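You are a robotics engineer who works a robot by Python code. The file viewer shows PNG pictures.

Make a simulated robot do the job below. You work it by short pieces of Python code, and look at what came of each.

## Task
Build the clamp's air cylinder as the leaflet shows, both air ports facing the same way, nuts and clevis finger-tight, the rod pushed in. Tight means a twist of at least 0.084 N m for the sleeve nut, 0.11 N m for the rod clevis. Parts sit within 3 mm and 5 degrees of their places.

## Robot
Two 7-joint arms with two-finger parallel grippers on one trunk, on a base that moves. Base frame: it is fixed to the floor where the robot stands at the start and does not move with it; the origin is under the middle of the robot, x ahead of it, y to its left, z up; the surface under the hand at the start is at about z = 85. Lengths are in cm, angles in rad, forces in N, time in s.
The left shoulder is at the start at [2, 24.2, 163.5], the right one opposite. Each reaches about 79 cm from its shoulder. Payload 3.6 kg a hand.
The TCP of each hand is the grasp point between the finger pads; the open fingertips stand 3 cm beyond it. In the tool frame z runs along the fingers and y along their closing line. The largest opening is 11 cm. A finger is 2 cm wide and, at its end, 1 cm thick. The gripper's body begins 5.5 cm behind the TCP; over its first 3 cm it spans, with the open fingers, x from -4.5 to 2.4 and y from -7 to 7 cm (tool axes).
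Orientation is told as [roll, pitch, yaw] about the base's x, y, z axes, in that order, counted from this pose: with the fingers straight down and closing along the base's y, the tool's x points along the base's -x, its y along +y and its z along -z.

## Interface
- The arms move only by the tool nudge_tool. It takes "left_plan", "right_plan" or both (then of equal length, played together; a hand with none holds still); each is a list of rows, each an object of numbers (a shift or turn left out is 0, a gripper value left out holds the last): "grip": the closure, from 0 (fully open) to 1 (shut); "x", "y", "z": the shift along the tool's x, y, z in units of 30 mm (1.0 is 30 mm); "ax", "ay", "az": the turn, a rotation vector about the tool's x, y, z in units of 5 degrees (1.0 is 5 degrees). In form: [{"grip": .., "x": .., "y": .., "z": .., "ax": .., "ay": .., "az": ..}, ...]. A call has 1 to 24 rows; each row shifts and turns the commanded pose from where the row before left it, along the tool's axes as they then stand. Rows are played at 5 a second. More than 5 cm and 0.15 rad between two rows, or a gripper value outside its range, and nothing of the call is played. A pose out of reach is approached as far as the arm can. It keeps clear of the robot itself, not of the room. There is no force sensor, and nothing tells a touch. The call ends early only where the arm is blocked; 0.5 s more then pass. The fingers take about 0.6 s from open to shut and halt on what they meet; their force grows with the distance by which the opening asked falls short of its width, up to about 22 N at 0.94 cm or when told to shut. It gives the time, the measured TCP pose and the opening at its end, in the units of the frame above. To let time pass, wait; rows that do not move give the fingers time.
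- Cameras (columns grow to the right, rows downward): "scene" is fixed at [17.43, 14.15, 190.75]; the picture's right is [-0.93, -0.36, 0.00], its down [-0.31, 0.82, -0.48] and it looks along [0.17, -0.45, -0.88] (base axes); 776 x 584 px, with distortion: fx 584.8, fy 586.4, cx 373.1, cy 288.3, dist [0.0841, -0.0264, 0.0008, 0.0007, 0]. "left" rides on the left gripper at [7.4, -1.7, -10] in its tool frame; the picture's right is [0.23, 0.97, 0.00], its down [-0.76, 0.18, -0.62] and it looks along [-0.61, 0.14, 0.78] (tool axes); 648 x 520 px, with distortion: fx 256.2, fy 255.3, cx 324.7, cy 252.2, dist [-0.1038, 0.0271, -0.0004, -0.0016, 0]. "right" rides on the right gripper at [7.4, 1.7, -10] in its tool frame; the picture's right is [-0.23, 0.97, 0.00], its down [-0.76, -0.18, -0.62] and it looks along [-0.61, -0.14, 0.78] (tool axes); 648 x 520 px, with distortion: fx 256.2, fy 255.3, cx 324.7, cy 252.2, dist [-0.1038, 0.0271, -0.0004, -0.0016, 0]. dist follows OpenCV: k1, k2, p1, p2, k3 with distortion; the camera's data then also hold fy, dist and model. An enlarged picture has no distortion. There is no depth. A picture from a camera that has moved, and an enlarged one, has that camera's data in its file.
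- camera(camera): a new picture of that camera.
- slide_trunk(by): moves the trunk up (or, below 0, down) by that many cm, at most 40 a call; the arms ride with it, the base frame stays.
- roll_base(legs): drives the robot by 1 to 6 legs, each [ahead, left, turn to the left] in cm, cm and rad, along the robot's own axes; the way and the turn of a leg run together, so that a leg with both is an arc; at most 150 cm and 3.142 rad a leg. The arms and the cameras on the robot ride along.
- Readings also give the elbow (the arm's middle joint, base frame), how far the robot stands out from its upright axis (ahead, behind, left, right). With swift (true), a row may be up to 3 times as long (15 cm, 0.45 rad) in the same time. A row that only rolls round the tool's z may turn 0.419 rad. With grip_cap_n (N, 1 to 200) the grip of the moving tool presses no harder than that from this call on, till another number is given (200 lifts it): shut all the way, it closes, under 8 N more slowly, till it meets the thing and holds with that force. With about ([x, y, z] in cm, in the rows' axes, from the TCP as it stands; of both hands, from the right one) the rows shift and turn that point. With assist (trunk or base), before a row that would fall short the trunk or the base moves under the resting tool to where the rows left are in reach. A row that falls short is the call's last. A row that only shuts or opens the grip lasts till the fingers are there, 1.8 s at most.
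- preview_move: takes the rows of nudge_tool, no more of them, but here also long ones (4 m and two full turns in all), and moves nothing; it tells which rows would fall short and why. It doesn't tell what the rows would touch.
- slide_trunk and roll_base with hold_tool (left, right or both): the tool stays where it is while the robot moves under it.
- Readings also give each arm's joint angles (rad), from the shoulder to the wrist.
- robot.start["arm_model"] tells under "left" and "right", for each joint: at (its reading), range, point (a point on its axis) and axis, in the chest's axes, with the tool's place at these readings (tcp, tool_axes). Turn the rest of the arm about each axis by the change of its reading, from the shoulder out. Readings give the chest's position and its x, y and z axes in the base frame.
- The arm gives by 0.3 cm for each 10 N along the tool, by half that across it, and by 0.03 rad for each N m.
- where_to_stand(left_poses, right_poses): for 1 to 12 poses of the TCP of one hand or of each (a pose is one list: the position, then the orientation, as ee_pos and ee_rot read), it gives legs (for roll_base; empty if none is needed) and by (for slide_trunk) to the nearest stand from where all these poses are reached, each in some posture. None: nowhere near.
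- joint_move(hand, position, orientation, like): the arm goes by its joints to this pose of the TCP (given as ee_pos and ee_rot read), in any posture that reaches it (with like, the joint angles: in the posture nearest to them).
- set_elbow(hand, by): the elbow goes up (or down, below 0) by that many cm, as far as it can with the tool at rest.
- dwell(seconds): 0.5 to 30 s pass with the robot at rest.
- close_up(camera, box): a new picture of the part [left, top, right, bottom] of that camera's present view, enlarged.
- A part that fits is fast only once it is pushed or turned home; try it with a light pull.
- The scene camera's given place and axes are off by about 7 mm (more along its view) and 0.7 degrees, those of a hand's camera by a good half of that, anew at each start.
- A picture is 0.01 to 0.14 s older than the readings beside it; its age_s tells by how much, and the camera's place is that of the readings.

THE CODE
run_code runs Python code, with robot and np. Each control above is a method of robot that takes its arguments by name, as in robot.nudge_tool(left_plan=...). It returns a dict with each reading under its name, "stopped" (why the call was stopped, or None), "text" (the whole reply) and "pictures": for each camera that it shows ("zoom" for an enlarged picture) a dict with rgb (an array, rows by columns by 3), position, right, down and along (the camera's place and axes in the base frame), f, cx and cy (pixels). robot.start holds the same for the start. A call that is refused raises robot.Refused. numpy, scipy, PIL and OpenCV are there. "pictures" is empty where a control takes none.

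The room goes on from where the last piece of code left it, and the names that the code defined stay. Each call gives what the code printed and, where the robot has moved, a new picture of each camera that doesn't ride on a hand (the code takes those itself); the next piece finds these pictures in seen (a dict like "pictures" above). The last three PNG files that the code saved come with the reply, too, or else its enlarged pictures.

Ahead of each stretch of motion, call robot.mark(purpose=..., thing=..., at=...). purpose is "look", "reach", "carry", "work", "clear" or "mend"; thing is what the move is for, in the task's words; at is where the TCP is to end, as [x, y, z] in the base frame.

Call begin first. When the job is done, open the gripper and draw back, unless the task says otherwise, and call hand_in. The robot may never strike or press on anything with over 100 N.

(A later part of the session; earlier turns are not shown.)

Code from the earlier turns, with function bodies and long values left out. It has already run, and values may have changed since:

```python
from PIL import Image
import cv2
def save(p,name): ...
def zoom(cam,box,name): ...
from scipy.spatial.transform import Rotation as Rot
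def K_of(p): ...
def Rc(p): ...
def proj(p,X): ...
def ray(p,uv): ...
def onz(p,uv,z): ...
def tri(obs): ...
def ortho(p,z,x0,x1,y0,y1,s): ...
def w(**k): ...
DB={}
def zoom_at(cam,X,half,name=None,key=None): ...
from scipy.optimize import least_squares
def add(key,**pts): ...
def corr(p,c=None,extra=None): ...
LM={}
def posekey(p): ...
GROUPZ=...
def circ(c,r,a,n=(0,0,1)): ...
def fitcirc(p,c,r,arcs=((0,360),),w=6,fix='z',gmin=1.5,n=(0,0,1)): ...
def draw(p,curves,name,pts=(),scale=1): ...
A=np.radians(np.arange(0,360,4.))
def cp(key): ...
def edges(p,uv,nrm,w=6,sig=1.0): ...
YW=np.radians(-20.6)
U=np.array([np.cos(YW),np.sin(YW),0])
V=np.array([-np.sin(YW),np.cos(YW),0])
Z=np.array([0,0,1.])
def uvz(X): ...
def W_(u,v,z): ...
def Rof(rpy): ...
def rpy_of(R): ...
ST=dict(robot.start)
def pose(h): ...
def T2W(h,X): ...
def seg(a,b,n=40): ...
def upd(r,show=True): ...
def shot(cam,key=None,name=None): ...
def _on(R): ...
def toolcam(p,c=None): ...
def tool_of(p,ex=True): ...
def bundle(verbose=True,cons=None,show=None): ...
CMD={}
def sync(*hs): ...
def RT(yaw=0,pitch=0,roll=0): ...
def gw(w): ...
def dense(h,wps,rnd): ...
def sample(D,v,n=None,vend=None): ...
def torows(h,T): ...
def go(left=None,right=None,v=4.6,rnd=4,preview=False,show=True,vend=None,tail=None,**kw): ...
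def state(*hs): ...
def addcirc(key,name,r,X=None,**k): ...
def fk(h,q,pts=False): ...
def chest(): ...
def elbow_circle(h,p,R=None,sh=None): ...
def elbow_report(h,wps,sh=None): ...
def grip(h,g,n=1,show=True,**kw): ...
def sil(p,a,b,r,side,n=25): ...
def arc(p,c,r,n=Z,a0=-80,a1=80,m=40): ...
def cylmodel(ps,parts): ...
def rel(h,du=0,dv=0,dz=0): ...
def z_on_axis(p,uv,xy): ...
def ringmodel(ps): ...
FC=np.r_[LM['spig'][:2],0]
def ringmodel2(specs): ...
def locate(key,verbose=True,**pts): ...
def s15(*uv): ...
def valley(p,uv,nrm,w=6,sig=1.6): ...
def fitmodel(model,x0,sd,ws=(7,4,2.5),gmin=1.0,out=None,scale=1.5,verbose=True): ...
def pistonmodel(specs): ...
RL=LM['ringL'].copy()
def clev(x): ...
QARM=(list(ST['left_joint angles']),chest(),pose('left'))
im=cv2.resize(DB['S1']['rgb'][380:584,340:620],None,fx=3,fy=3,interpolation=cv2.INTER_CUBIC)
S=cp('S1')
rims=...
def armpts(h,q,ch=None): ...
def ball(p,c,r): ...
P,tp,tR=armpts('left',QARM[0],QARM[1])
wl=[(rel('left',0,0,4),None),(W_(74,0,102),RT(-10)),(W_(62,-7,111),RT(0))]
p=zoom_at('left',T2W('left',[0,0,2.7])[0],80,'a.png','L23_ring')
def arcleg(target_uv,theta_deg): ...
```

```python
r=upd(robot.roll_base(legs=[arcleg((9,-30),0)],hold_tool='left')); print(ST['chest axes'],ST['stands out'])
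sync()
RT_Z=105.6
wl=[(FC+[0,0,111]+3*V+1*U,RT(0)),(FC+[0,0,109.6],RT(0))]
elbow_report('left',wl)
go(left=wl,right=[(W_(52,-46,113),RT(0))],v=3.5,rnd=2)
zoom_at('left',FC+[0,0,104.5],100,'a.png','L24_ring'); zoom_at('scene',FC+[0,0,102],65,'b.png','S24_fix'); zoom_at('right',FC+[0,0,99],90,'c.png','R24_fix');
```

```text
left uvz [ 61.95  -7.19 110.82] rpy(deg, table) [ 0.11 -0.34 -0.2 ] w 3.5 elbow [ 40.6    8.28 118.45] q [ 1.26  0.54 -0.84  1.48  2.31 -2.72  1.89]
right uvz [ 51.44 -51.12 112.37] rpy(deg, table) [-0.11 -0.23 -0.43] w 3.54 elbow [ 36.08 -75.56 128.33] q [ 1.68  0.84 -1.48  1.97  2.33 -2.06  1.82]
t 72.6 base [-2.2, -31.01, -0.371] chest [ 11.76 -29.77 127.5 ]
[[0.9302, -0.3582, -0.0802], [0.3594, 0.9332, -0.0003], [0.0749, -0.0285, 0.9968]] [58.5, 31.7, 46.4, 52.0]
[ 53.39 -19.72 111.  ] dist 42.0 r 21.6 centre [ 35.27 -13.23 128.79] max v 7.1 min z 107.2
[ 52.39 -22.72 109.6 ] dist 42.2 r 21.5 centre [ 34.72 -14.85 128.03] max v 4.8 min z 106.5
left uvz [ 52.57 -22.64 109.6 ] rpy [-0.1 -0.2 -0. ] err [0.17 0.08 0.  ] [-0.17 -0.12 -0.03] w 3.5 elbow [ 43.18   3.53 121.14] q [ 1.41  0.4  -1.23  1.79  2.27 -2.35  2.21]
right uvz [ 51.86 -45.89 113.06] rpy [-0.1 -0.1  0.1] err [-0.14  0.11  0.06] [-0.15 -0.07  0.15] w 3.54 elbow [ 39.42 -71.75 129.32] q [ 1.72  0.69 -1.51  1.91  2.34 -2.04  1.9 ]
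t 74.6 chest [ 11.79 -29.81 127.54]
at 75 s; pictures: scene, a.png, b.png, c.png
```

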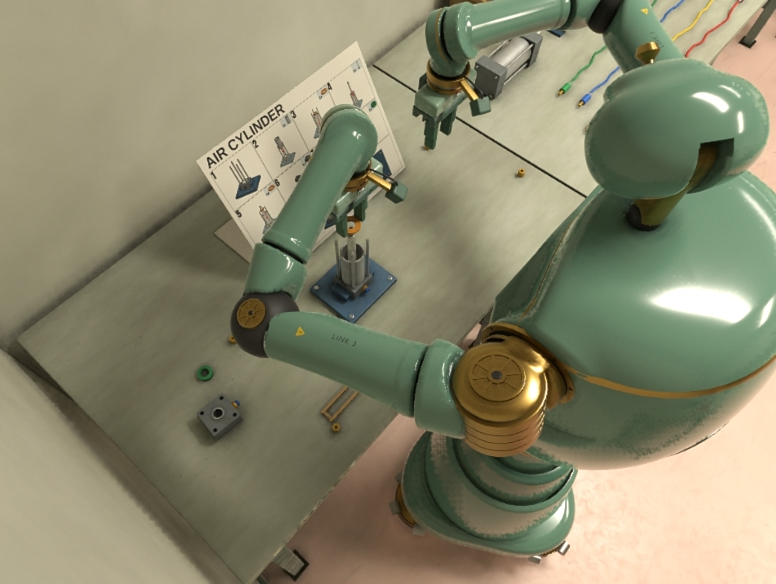

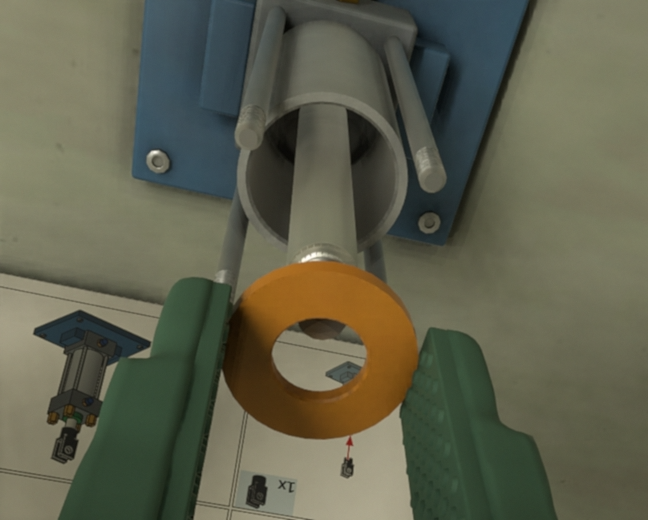

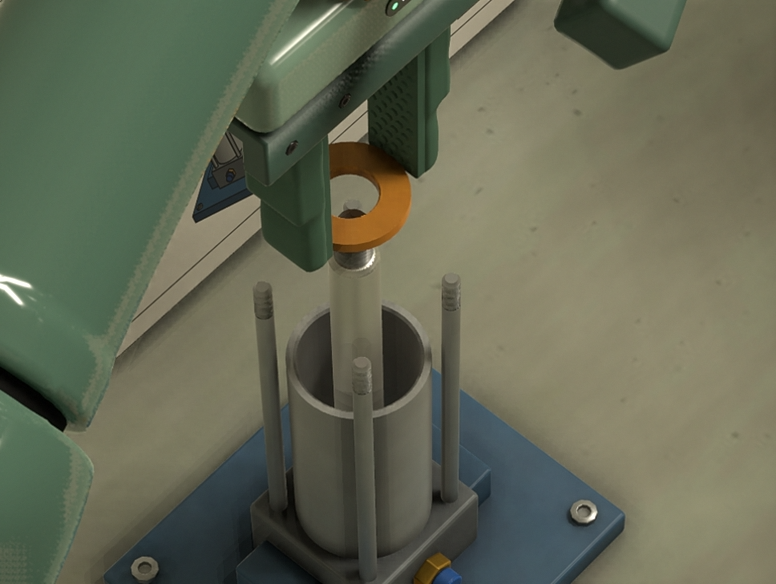

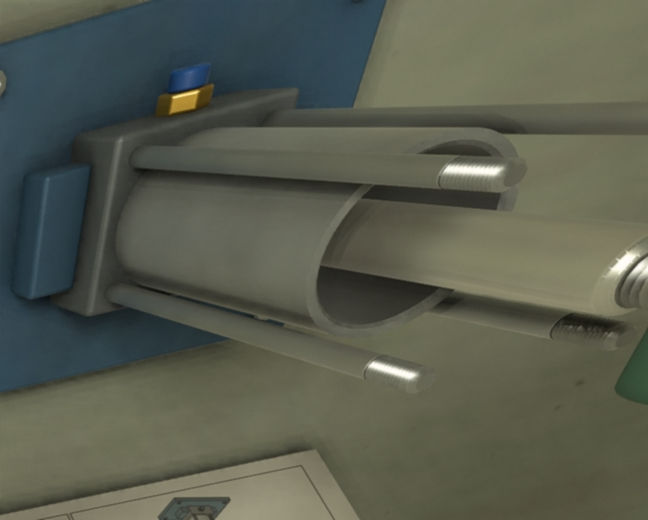

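```python
locate('L24_ring',tNR=(248,140),tNL=(432.5,183),bFR=(157.5,160.5),bFL=(429,223))
locate('R24_fix',tNR=(514,172),tFR=(427,380))
pl,pS,pr=cp('L24_ring'),cp('S24_fix'),cp('R24_fix')
def rodmodel(specs):
    def m(x):
        a=W_(x[0],x[1],104.); ax=x[2]*U+x[3]*V+Z; o=[]
        for p,z0,z1,sides in specs:
            o+=[(p,sil(p,a+ax*(z0-104),a+ax*(z1-104),x[4],s)) for s in sides]
        return o
    return m
xr=fitmodel(rodmodel([(pl,97.5,103.5,(-1,1)),(pS,99.5,103.5,(-1,1)),(pr,98.5,103.3,(-1,1))]),[52.4,-22.72,0,0,0.8],[1,1,.02,.02,.01],ws=(7,4,2.5),gmin=0.6,out=['a.png','b.png','c.png'],scale=1); print('rod',np.round(xr,3))
t,R=tool_of(DB['L24_ring']); c=t+R@[0,0,2.65]
x=fitmodel(ringmodel2([(pl,[(1.861,0,120,240),(1.861,-.33,-50,50),(0.9,0,-90,90),(0.9,-.33,140,220)]),(pS,[(1.861,0,110,190),(1.861,-.33,-10,70),(0.9,0,0,90)])]),[*uvz(c),0,0],[1,1,1,.1,.1],ws=(5,3,2.5)); print('ring',np.round(x,3),'tcp',uvz(t))
print('tip z',z_on_axis(cp('S18_fix'),(352,170),W_(xr[0],xr[1],0)))
```

```text
L24_ring extra [ 3.00e-04  4.00e-04 -1.00e-04 -1.44e-01 -3.26e-02 -8.00e-04] res [-0.4 -0.6  0.4 -0.1  0.2  0.9 -0.3  0.2]
R24_fix extra [-0.0005 -0.0002 -0.      0.0102  0.134   0.0058] res [ 0.9  1.  -0.8 -1.3]
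fit ['23/25:-0.3', '23/25:0.0', '13/25:1.3', '24/25:-0.1', '21/25:0.3', '25/25:-0.1']
rod [ 5.2519e+01 -2.2650e+01  4.0000e-03  5.0000e-03  8.0800e-01]
fit ['30/30:-0.2', '24/25:0.0', '42/45:0.6', '20/20:0.3', '20/20:0.4', '20/20:-1.1', '21/22:-1.0']
ring [ 5.25560e+01 -2.26920e+01  1.07047e+02  1.00000e-03  3.00000e-03] tcp [ 52.49 -22.67 109.71]
tip z 105.57516221442246
at 75 s; pictures: a.png, b.png, c.png
```

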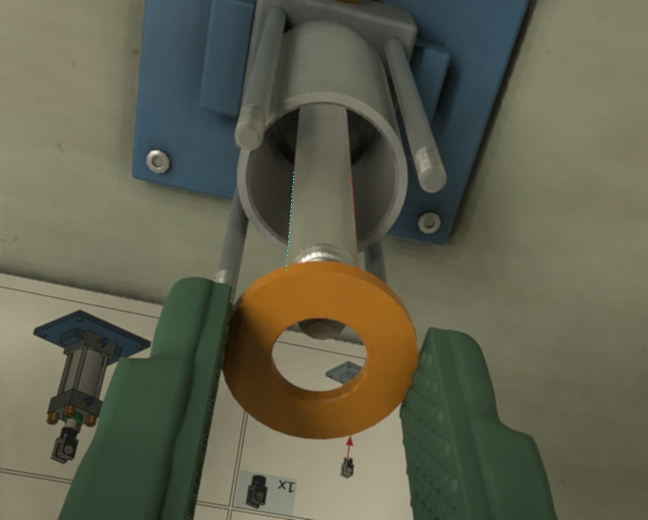

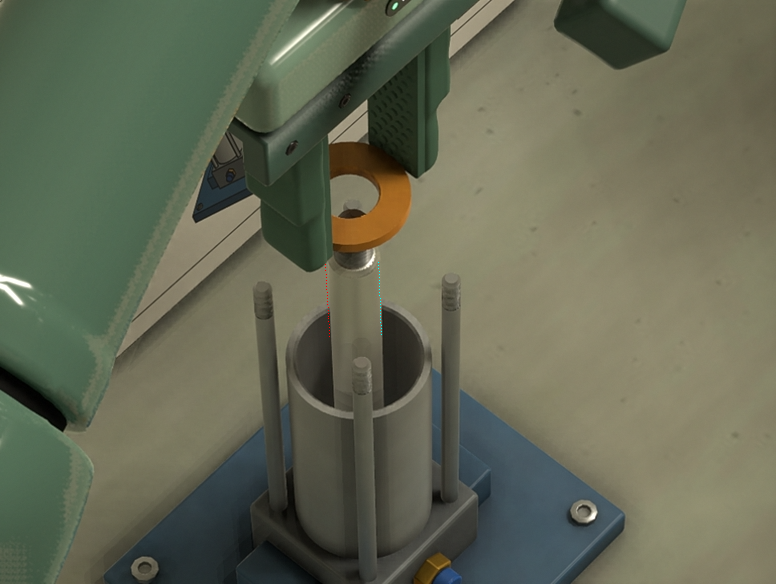

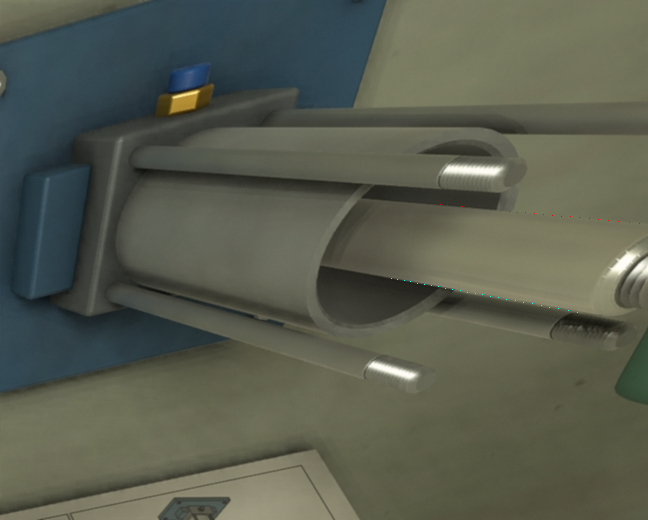

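```python
go(left=[(rel('left',-0.04,0.04,-1.0),None),(rel('left',-0.04,0.04,-3.6),None),(rel('left',-0.09,0.01,-8.2),None)],v=0.9,rnd=0.5)
zoom_at('left',FC+[0,0,100.5],100,'a.png','L25_ring'); zoom_at('scene',FC+[0,0,100],65,'b.png','S25_fix'); zoom_at('right',FC+[0,0,99],90,'c.png','R25_fix');
```

```text
left uvz [ 52.46 -22.58 101.44] rpy [-0.1 -0.2 -0. ] err [0.15 0.14 0.04] [-0.17 -0.12 -0.03] w 3.5 elbow [ 40.62   3.22 114.37] q [ 1.16  0.38 -1.18  1.77  2.   -2.31  2.09]
t 77.5 chest [ 11.79 -29.81 127.5 ]
at 77 s; pictures: scene, a.png, b.png, c.png
```

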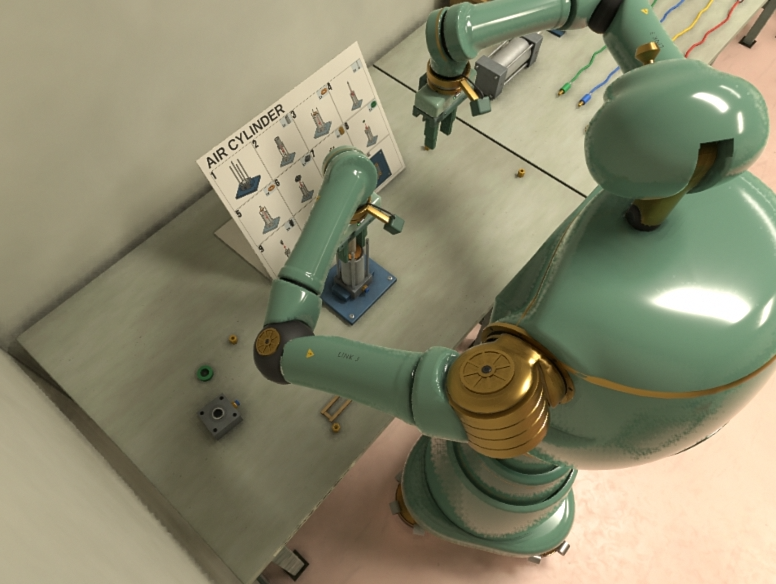

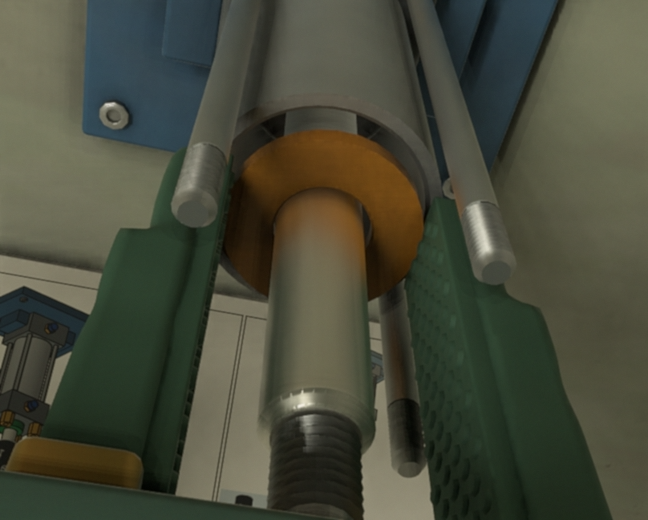

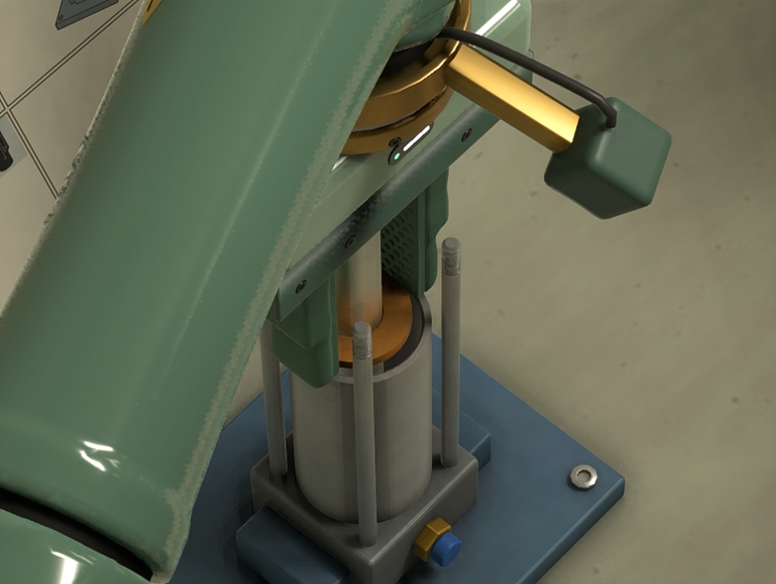

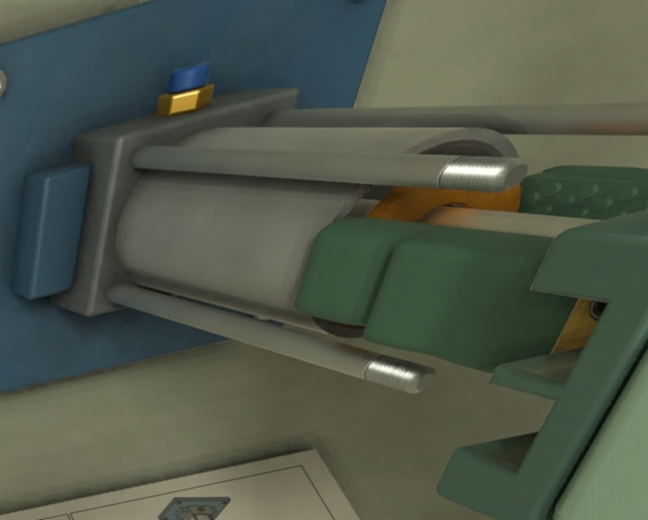

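```python
robot.mark(purpose='clear',thing='second bumper ring',at=np.round(FC+[0,0,110.5],1).tolist())
grip('left',gw(5.0),show=False)
go(left=[(rel('left',0,0,9),None,gw(6.5))],v=3.0)
p=zoom_at('left',FC+[0,0,97],60,None,'L26_in'); q=cp('L26_in')
im=np.clip(255*(p['rgb']/255.)**0.55,0,255).astype(np.uint8); q2=dict(q,rgb=im)
draw(q2,[circ(FC+[0,0,92.5],1.86,A),circ(FC+[0,0,98.27],2.3,A)],'a.png',scale=1.5)
```

```text
left uvz [ 52.46 -22.68 110.5 ] rpy [ 0.1 -0.4 -0.2] err [0.16 0.03 0.1 ] [-0.03 -0.42 -0.2 ] w 6.51 elbow [ 43.32   3.62 121.66] q [ 1.43  0.4  -1.23  1.79  2.3  -2.37  2.22]
t 79.5 chest [ 11.74 -29.78 127.53]
at 80 s; pictures: scene, a.png
```

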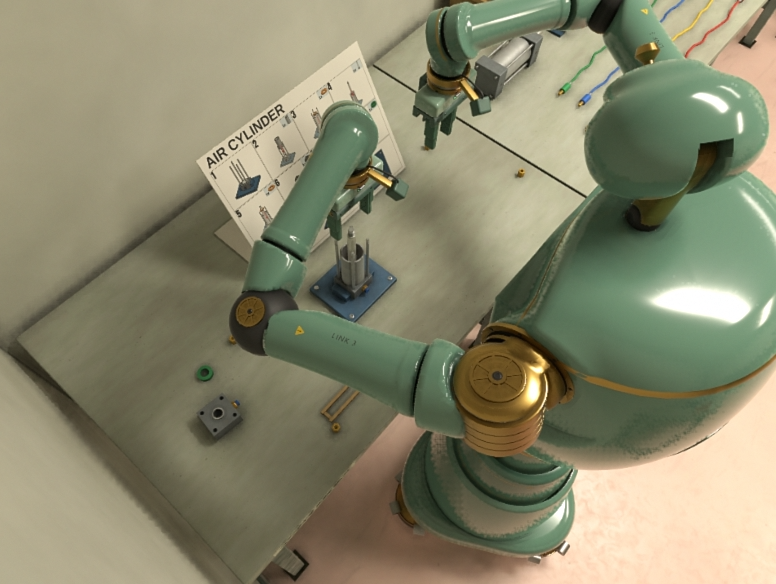

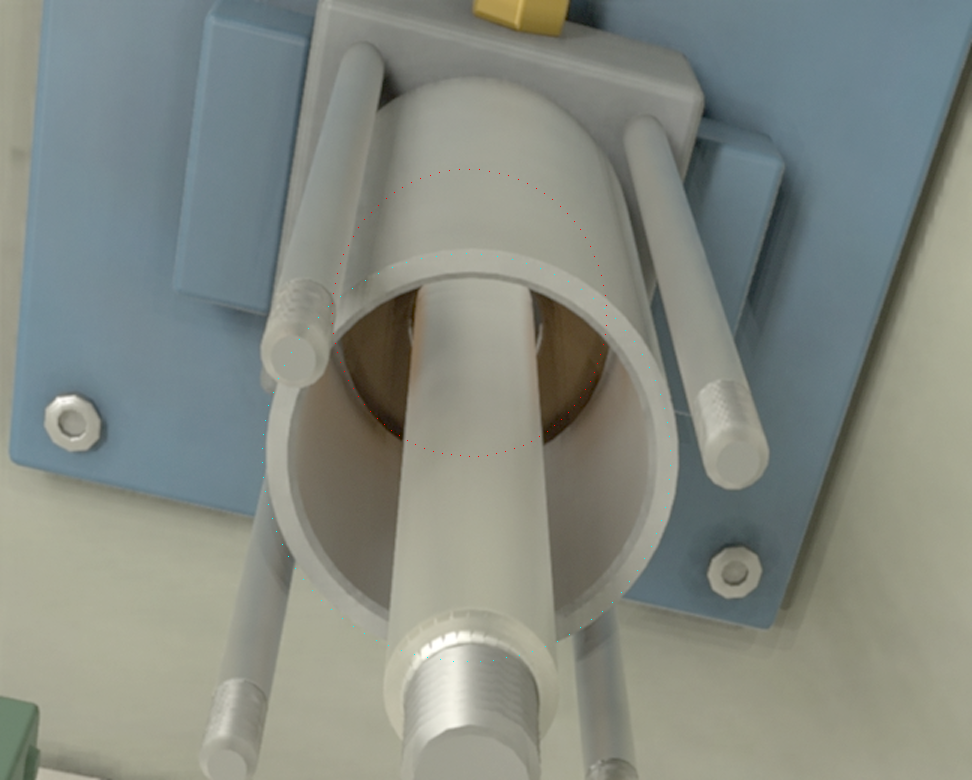

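```python
add('L26_in',tNR=s15(294,355),tNL=s15(736,461),bFR=s15(72,423),bFL=s15(735,571),tFR=s15(224,762))
HC=np.mean([LM[n] for n in GROUPZ[2]],0); d=(LM['hNL']+LM['hFL']-LM['hNR']-LM['hFR']); e=(LM['hFL']+LM['hFR']-LM['hNL']-LM['hNR'])
HY=(np.degrees(np.arctan2(d@V,d@U))+np.degrees(np.arctan2(e@V,e@U))+90)/2; print(uvz(HC),HY)
wl=[(W_(52,-12,110),RT(15),gw(7.5)),(np.r_[HC[:2],100.]-2*V,RT(HY-6)),(np.r_[HC[:2],95.],RT(HY))]
elbow_report('left',wl+[(np.r_[HC[:2],89.2],None)])
go(left=wl,preview=True)
```

```text
[51.5  13.95 88.55] 83.23866174635435
[ 52. -12. 110.] dist 38.7 r 23.1 centre [ 34.79  -9.11 128.27] max v 13.7 min z 105.2
[ 51.5   11.95 100.  ] dist 42.3 r 21.4 centre [ 34.22   3.89 122.86] max v 23.4 min z 101.8
[51.5  13.95 95.  ] dist 44.4 r 20.3 centre [ 34.07   4.89 120.21] max v 23.2 min z 100.8
[51.5  13.95 89.2 ] dist 46.5 r 19.2 centre [ 33.95   4.83 117.16] max v 22.2 min z 99.7
14 rows; every row is in reach
at 80 s; pictures: scene
```

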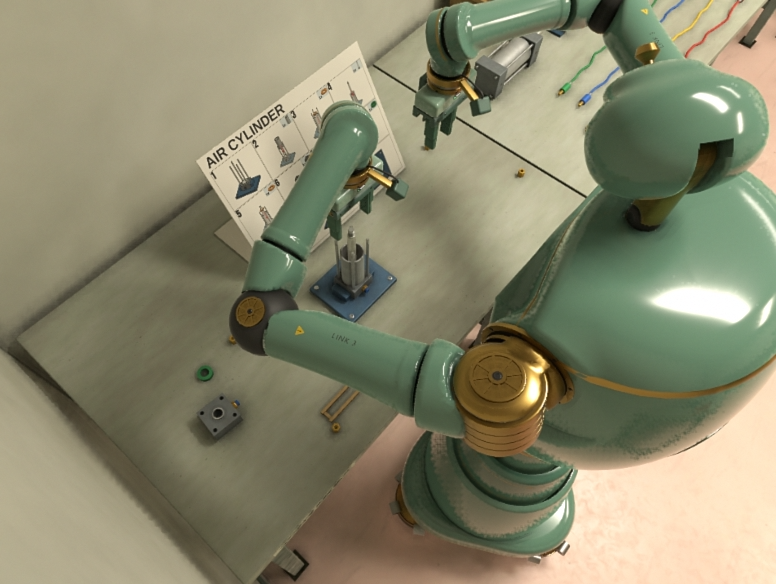

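```python
robot.mark(purpose='reach',thing='cylinder head (front cap)',at=np.round(np.r_[HC[:2],89.2],1).tolist())
go(left=wl); print(ST['stands out'])
zoom_at('left',HC,85,'a.png','L27_head'); shot('left','L27','b.png');
```

```text
left uvz [51.86 14.01 94.94] rpy [ 0.2 -0.1 83.3] err [ 0.36  0.06 -0.06] [0.16 0.18 0.1 ] w 7.52 elbow [ 24.62  22.82 119.43] q [ 0.91  1.22 -1.06  1.67  1.83 -1.68  2.38]
t 82.9 chest [ 11.73 -29.78 127.51]
[48.8, 31.7, 59.4, 47.9]
at 83 s; pictures: scene, a.png, b.png
```

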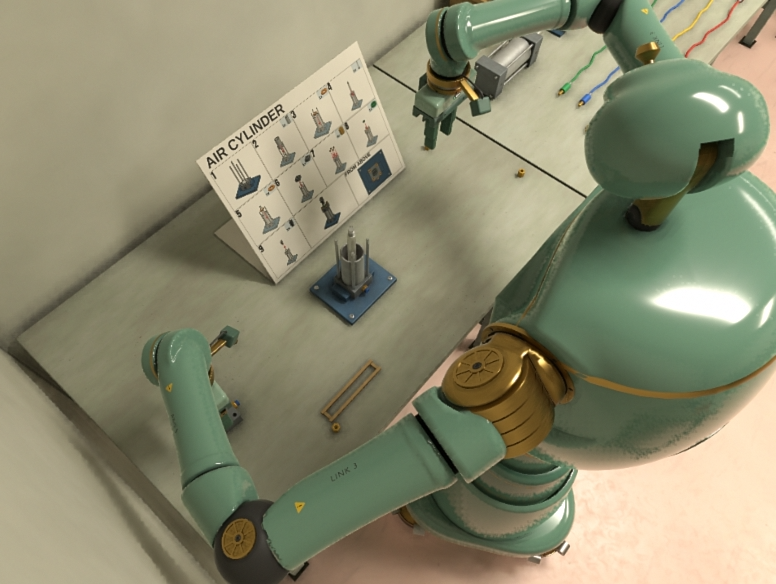

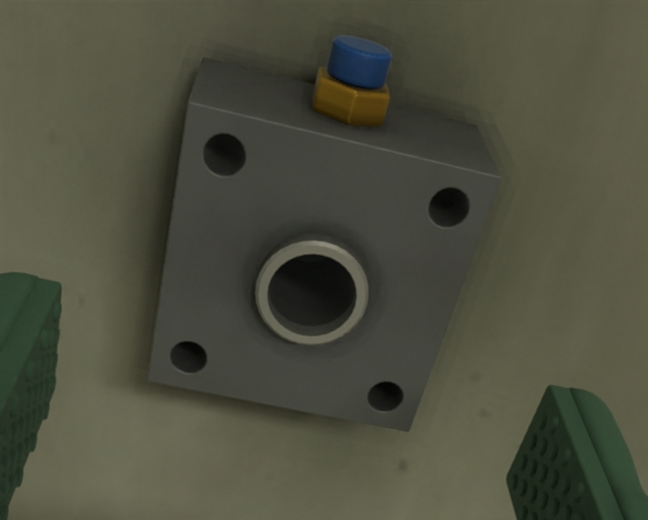

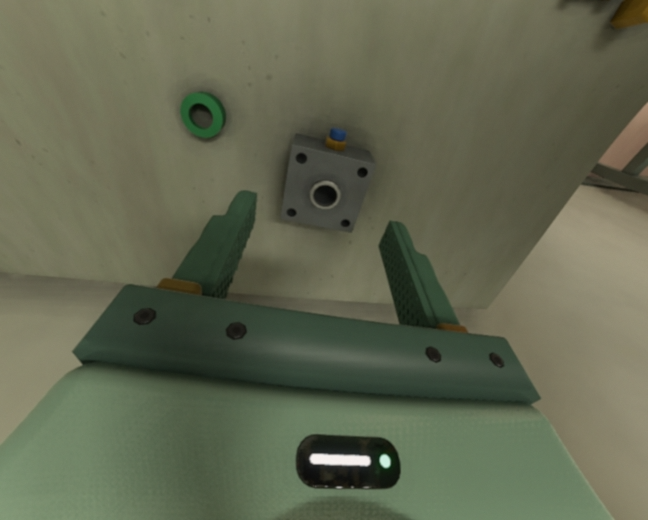

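```python
p=cp('L27_head')
for n,uv in dict(hFR=(224.5,154.5),hNR=(449,207),hFL=(188.5,357),hNL=(385.5,396.5)).items(): addcirc('L27_head',n,0.36,X=onz(p,uv,88.55),w=3)
addcirc('L27_head','boss',0.83,X=onz(p,(312,293),88.9),w=3,arcs=((0,360),))
zoom_at('left',LM['green'],60,None,'L27_green'); addcirc('L27_green','green',0.83,X=onz(cp('L27'),(201,116),85.95),w=4)
bundle(show=['spig','tFL','tNR','hFL','hFR','hNL','hNR','boss','green','fing'])
HC=np.mean([LM[n] for n in GROUPZ[2]],0); p=cp('L27_head'); t,R=tool_of(DB['L27_head']); print(uvz(HC),uvz(t),uvz(CMD['left'][0]))
cs=[onz(p,uv,HC[2]) for uv in ((189,103),(499,177),(409,431),(148.5,380))]; print([uvz(c-HC) for c in cs]); print('lower',z_on_axis(p,(203,58),cs[0]),z_on_axis(p,(477,125),cs[1]))
```

```text
L27_head hFR [53.31 11.69 88.55] r 0.364 e 0.10 n 120 [224.  154.5]
L27_head hNR [49.24 12.18 88.55] r 0.362 e 0.07 n 120 [448.6 207. ]
L27_head hFL [53.8  15.77 88.55] r 0.361 e 0.15 n 120 [188.2 356.7]
L27_head hNL [49.73 16.26 88.55] r 0.360 e 0.14 n 120 [384.9 396.1]
L27_head boss [51.52 14.01 88.9 ] r 0.835 e 0.04 n 120 [311.5 295.9]
L27_green green [60.54 10.26 85.95] r 0.850 e 0.08 n 117 [325.  297.3]
R0_fix bNR(-0.3,-2.1) rms 0.62
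finger res [[2.4, -0.0], [0.8, -1.9], [-0.8, -0.1], [-1.5, -0.8], [-1.4, 1.3], [-1.4, -0.0], [0.6, -1.2], [0.9, 2.0], [0.4, -0.3], [0.5, 0.2], [-1.0, 1.3], [-1.2, -0.1], [2.1, 0.1]]
scene [-0.0019 -0.0112  0.0046 -0.1995  0.3314 -1.2977] sd [0.001 0.001 0.001 0.127 0.136 0.115]
left [ 8.000e-04 -3.600e-03 -3.000e-04  8.560e-02 -3.143e-01 -1.078e-01] sd [0.001 0.001 0.001 0.018 0.051 0.083]
right [-0.0027  0.0007 -0.0033  0.009   0.0356  0.5503] sd [0.001 0.001 0.001 0.018 0.051 0.082]
extra rms [0.0006 0.0005 0.0005 0.0654 0.0517 0.0434]
boss [51.49 13.97 88.91] [0.04 0.04 0.11]
fing [0.97 0.1  2.95] [0.01 0.02 0.08]
green [60.48 10.23 86.03] [0.05 0.03 0.11]
hFL [53.78 15.75 88.56] [0.05 0.04 0.1 ]
hFR [53.3  11.67 88.56] [0.04 0.03 0.1 ]
hNL [49.7  16.24 88.56] [0.05 0.04 0.1 ]
hNR [49.22 12.16 88.56] [0.04 0.03 0.1 ]
spig [ 52.42 -22.71  89.71] [0.04 0.03 0.11]
tFL [ 54.44 -20.65 102.47] [0.04 0.02 0.1 ]
tNR [ 50.37 -24.76 102.47] [0.03 0.02 0.1 ]
[51.5  13.95 88.56] [51.71 14.03 95.07] [51.5  13.95 95.  ]
[array([ 2.43, -3.07,  0.  ]), array([-3.06, -2.43,  0.  ]), array([-2.45,  3.08,  0.  ]), array([3.07, 2.42, 0.  ])]
lower 85.58123366575933 85.65340016473777
at 83 s; pictures: 317_zoom.png
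```

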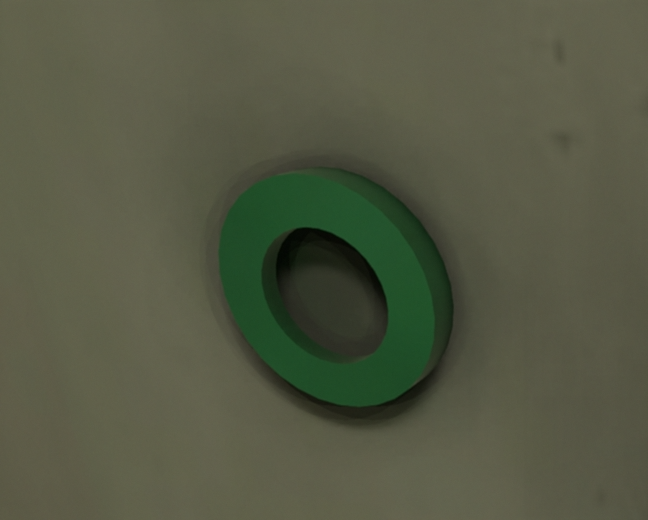

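```python
go(left=[(rel('left',-0.22,-0.07,-1.5),None),(rel('left',-0.22,-0.07,-5.72),None,gw(6.6))],v=1.8,rnd=1,tail={'left':[1.0]})
zoom_at('left',HC,105,'a.png','L28_head'); print(uvz(tool_of(DB['L28_head'])[0]))
```

```text
left uvz [51.43 13.94 89.4 ] rpy [ 0.  -0.3 83.3] err [0.16 0.06 0.12] [ 0.31 -0.16  0.04] w 5.58 elbow [ 25.08  21.96 117.47] q [ 0.82  1.16 -1.08  1.58  1.7  -1.53  2.3 ]
t 85.4 chest [ 11.75 -29.77 127.51]
[51.37 13.98 89.23]
at 85 s; pictures: scene, a.png
```

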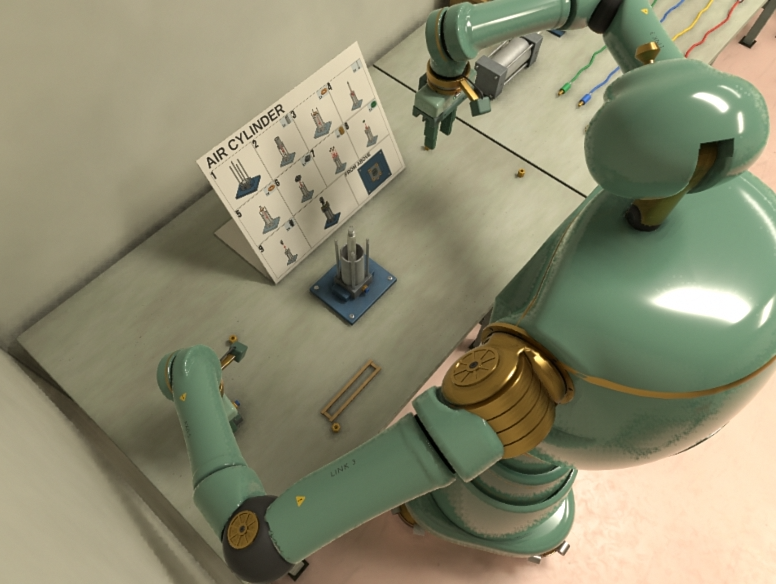

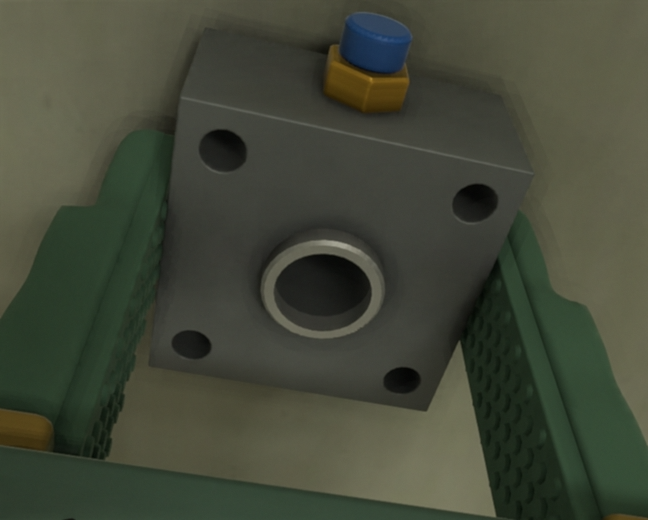

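```python
FC=np.r_[LM['spig'][:2],0]
robot.mark(purpose='carry',thing='cylinder head (front cap)',at=np.round(FC+[0,0,102],1).tolist())
wl=[(rel('left',0,-0.5,5),None),(W_(52,-2,109),RT(40)),(FC+[0,0,112.3]+7*V,RT(3)),(FC+[0,0,112.3]-0.1*U,RT(0)),(FC+[0,0,110.7]-0.1*U,RT(0))]
elbow_report('left',wl)
go(left=wl,v=4.0,rnd=2.5)
zoom_at('left',T2W('left',[0.8,0,1.5])[0],125,'a.png','L29_head'); zoom_at('scene',FC+[0,0,104],65,'b.png','S29_fix'); zoom_at('right',FC+[0,0,101],90,'c.png','R29_fix');
```

```text
[51.28 13.38 94.28] dist 44.2 r 20.5 centre [ 33.97   4.6  119.8 ] max v 23.1 min z 100.4
[ 52.  -2. 109.] dist 38.3 r 23.3 centre [ 34.83  -3.61 127.72] max v 19.5 min z 104.5
[ 52.42 -15.71 112.3 ] dist 40.0 r 22.5 centre [ 34.9  -11.1  129.51] max v 10.7 min z 107.1
[ 52.32 -22.71 112.3 ] dist 42.2 r 21.5 centre [ 34.67 -14.84 129.49] max v 4.8 min z 108.1
[ 52.32 -22.71 110.7 ] dist 42.1 r 21.5 centre [ 34.67 -14.85 128.63] max v 4.8 min z 107.1
left uvz [ 52.5  -22.6  110.84] rpy [-0.1 -0.1  0. ] err [0.18 0.11 0.14] [-0.15 -0.07  0.03] w 5.58 elbow [ 43.12   3.72 121.86] q [ 1.43  0.4  -1.22  1.79  2.32 -2.38  2.23]
t 89.0 chest [ 11.76 -29.78 127.36]
at 89 s; pictures: scene, a.png, b.png, c.png
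```

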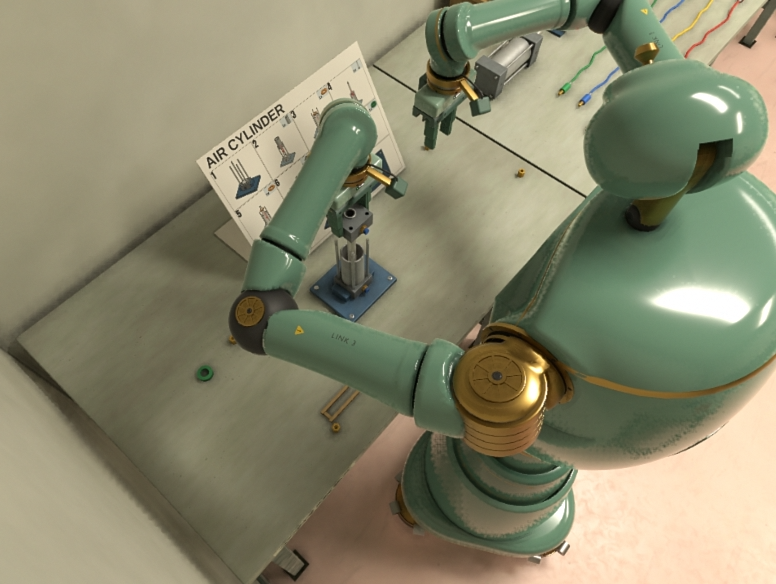

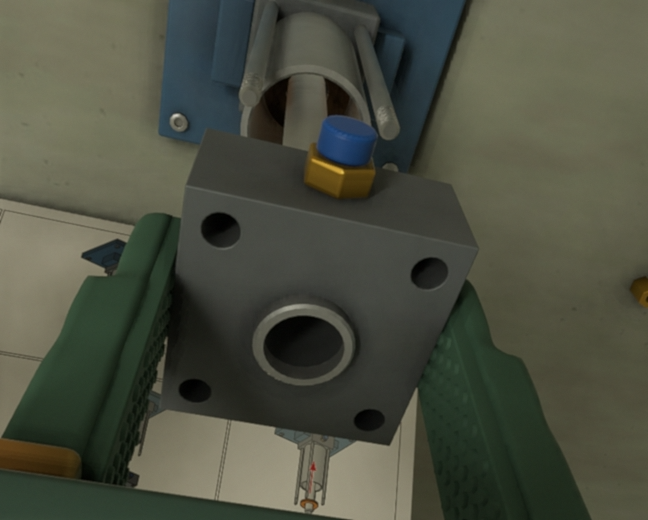

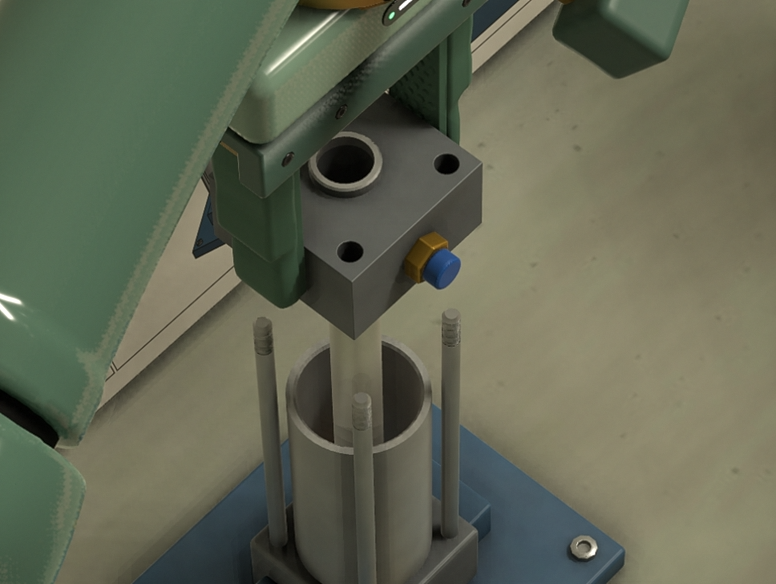

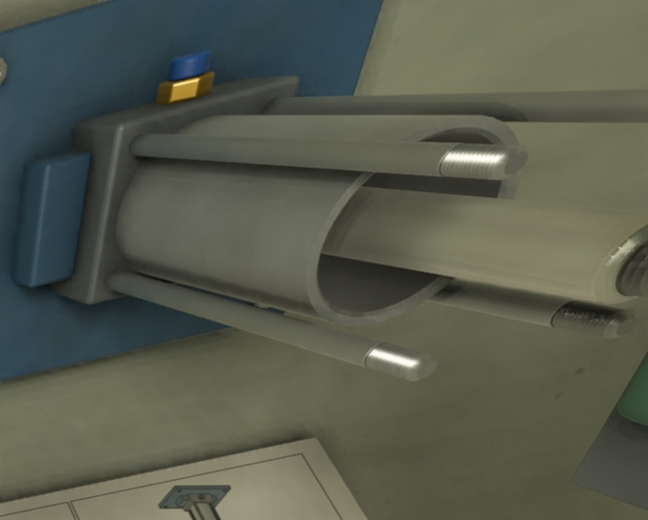

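```python
def headmodel(specs):
    def m(x):
        c=W_(*x[:3]); R=Rot.from_euler('z',YW).as_matrix()@Rot.from_euler('xyz',np.radians(x[3:6])).as_matrix(); a,hs,th=x[6],x[7],x[8]; n=R[:,2]; o=[]
        P=lambda i,j,k=0:c+R@np.array([i,j,k],float)
        for p,fs in specs:
            for f in fs:
                if f[0]=='h': o.append((p,circ(P(f[1]*hs,f[2]*hs),0.361,np.radians(np.arange(0,360,15.)),n)))
                if f[0]=='e':
                    A_,B_=[P(q[0]*a,q[1]*a,-q[2]*th) for q in f[1:3]]; t0,t1=f[3] if len(f)>3 else (.05,.95); o.append((p,np.linspace(A_+(B_-A_)*t0,A_+(B_-A_)*t1,20)))
        return o
    return m
HL=[('h',-1,-1),('h',-1,1),('h',1,-1),('h',1,1),('e',(-1,-1,0),(-1,1,0)),('e',(1,-1,0),(1,1,0)),('e',(-1,-1,1),(-1,1,1),(.03,.25)),('e',(-1,-1,1),(-1,1,1),(.75,.97)),('e',(-1,-1,0),(-1,-1,1)),('e',(-1,1,0),(-1,1,1))]
HS=[('h',-1,-1),('h',-1,1),('e',(-1,-1,0),(-1,1,0)),('e',(-1,1,1),(-1,-1,1),(.03,.4)),('e',(-1,-1,0),(-1,-1,1)),('e',(-1,1,0),(-1,1,1)),('e',(-1,1,1),(1,1,1),(.03,.3))]
zoom_at('left',FC+[0,0,96]-0.5*U,60,'c.png','L29_fix')
```

```text
at 89 s; pictures: c.png
```

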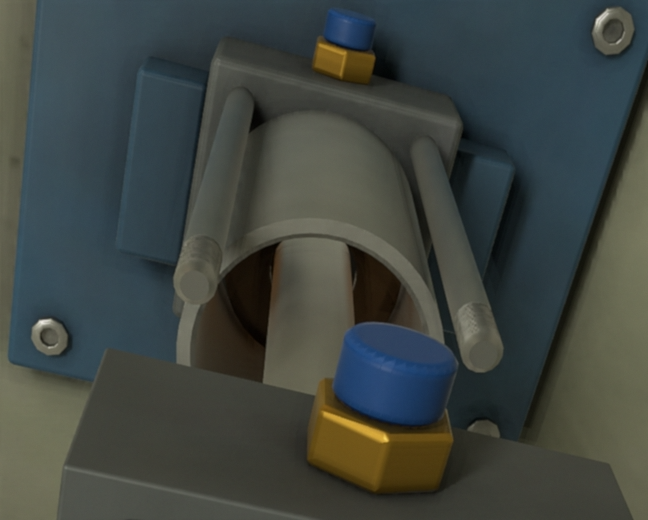

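```python
locate('L29_fix',tNR=(195,284),tNL=(483,354),bFR=(49.5,337),bNL=(613,31.5))
pl,pS=cp('L29_head'),cp('S29_fix')
c=tri([(pl,(220.5,229.5)),(pS,(446.5,163.5))]); c2=tri([(pl,(429,273.5)),(pS,(350,251.5))]); print(uvz(c[0]),c[1],uvz(c2[0]),c2[1])
c0=(c[0]+c2[0])/2+2.055*U
x=fitmodel(headmodel([(pl,HL),(pS,HS)]),[*uvz(c0),0,0,0,2.765,2.055,2.95],[1,1,1,3,3,3,.05,.02,.1],ws=(6,3,2.5),out=['a.png','b.png']); print(np.round(x,3),uvz(tool_of(DB['L29_head'])[0]))
TC=np.mean([LM[n] for n in GROUPZ[0]],0); d=(LM['tFL']+LM['tFR']-LM['tNL']-LM['tNR']); e=(LM['tFL']+LM['tNL']-LM['tFR']-LM['tNR'])
print('rods',uvz(TC),np.degrees(np.arctan2(d@V,d@U)),np.degrees(np.arctan2(-e@U,e@V)),np.linalg.norm(d)/2,np.linalg.norm(e)/2); XH=x.copy()
```

```text
L29_fix extra [-0.0003 -0.0002  0.0001 -0.0422 -0.0128  0.0232] res [-0.7  0.4  0.5 -0.3  0.1 -0.4  0.1  0.2]
[ 50.5  -24.68 110.14] [0.0032375589088025018, 0.0032375589088039667] [ 50.53 -20.6  110.09] [0.0050989786452607265, 0.005098978645244377]
fit ['24/24:0.0', '24/24:-0.1', '24/24:-0.2', '24/24:-0.2', '20/20:-0.3', '20/20:-0.2', '20/20:0.1', '19/20:0.1', '20/20:0.3', '20/20:-0.1', '24/24:-0.1', '24/24:-0.1', '20/20:-0.4', '20/20:-0.1', '20/20:-0.1', '20/20:-0.4', '20/20:-0.3']
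[ 5.25610e+01 -2.26480e+01  1.10088e+02 -1.84000e-01  8.00000e-03
 -9.40000e-02  2.77400e+00  2.04100e+00  2.98100e+00] [ 52.59 -22.62 110.8 ]
rods [ 52.4  -22.71 102.48] 0.04433120648179872 0.04671062509508724 4.075766370431394 4.102137530353004
at 89 s; pictures: a.png, b.png
```

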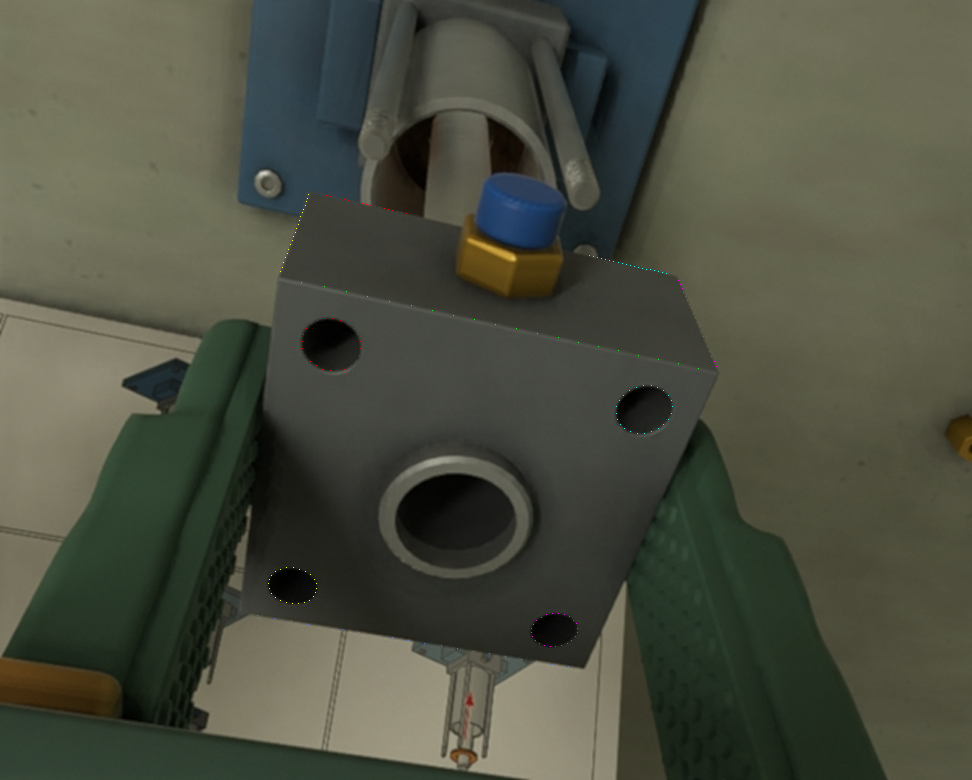

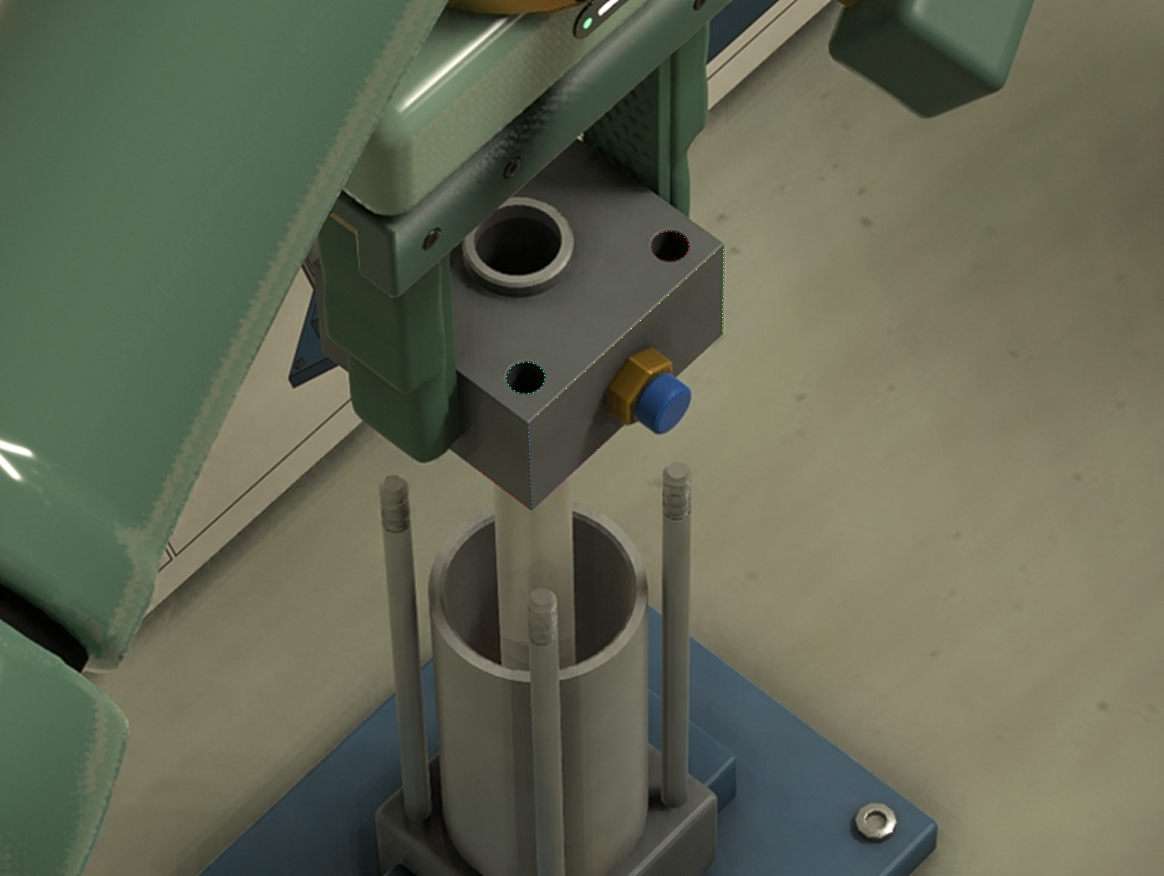

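```python
Rn=Rot.from_rotvec(np.radians(0.18)*U+np.radians(0.13)*Z).as_matrix()@CMD['left'][1]
go(left=[(rel('left',-0.07,-0.02,-0.8),Rn),(rel('left',-0.08,-0.03,-3.1),Rn),(rel('left',-0.15,-0.06,-4.15),Rn)],v=0.7,rnd=0.4)
zoom_at('left',T2W('left',[0.8,0,1.5])[0],125,None,'L30_head'); zoom_at('scene',FC+[0,0,102],65,None,'S30_fix'); zoom_at('right',FC+[0,0,101],90,'c.png','R30_fix'); zoom_at('left',FC+[0,0,94]-1*U,75,'a.png','L30_fix')
pS,pr=cp('S30_fix'),cp('R30_fix')
HR=[('e',(-1,-1,1),(1,-1,1),(.03,.3)),('e',(-1,-1,1),(1,-1,1),(.72,.97)),('e',(1,-1,0),(1,-1,1))]
x=fitmodel(headmodel([(pS,HS),(pr,HR)]),[52.41,-22.71,105.94,0,0,0,*XH[6:]],[1,1,1,.3,.3,1,.001,.001,.001],ws=(6,3,2.5),out=['b.png','c.png'],scale=1); print(np.round(x,3))
```

```text
left uvz [ 52.39 -22.73 106.57] rpy [ 0.3  0.2 -0. ] err [0.22 0.04 0.02] [ 0.23  0.16 -0.16] w 5.58 elbow [ 42.49   3.16 118.29] q [ 1.31  0.39 -1.2   1.79  2.19 -2.37  2.2 ]
t 91.1 chest [ 11.75 -29.78 127.37]
fit ['24/24:-0.0', '24/24:-0.0', '20/20:-0.2', '17/20:0.1', '20/20:-0.0', '20/20:-0.1', '15/20:-0.5', '1/20:-1.3', '5/20:1.2', '2/20:-0.2']
[ 5.23640e+01 -2.27300e+01  1.05958e+02  2.70000e-02  1.48000e-01
 -2.00000e-03  2.77400e+00  2.04100e+00  2.98100e+00]
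at 91 s; pictures: scene, a.png, b.png, c.png
```

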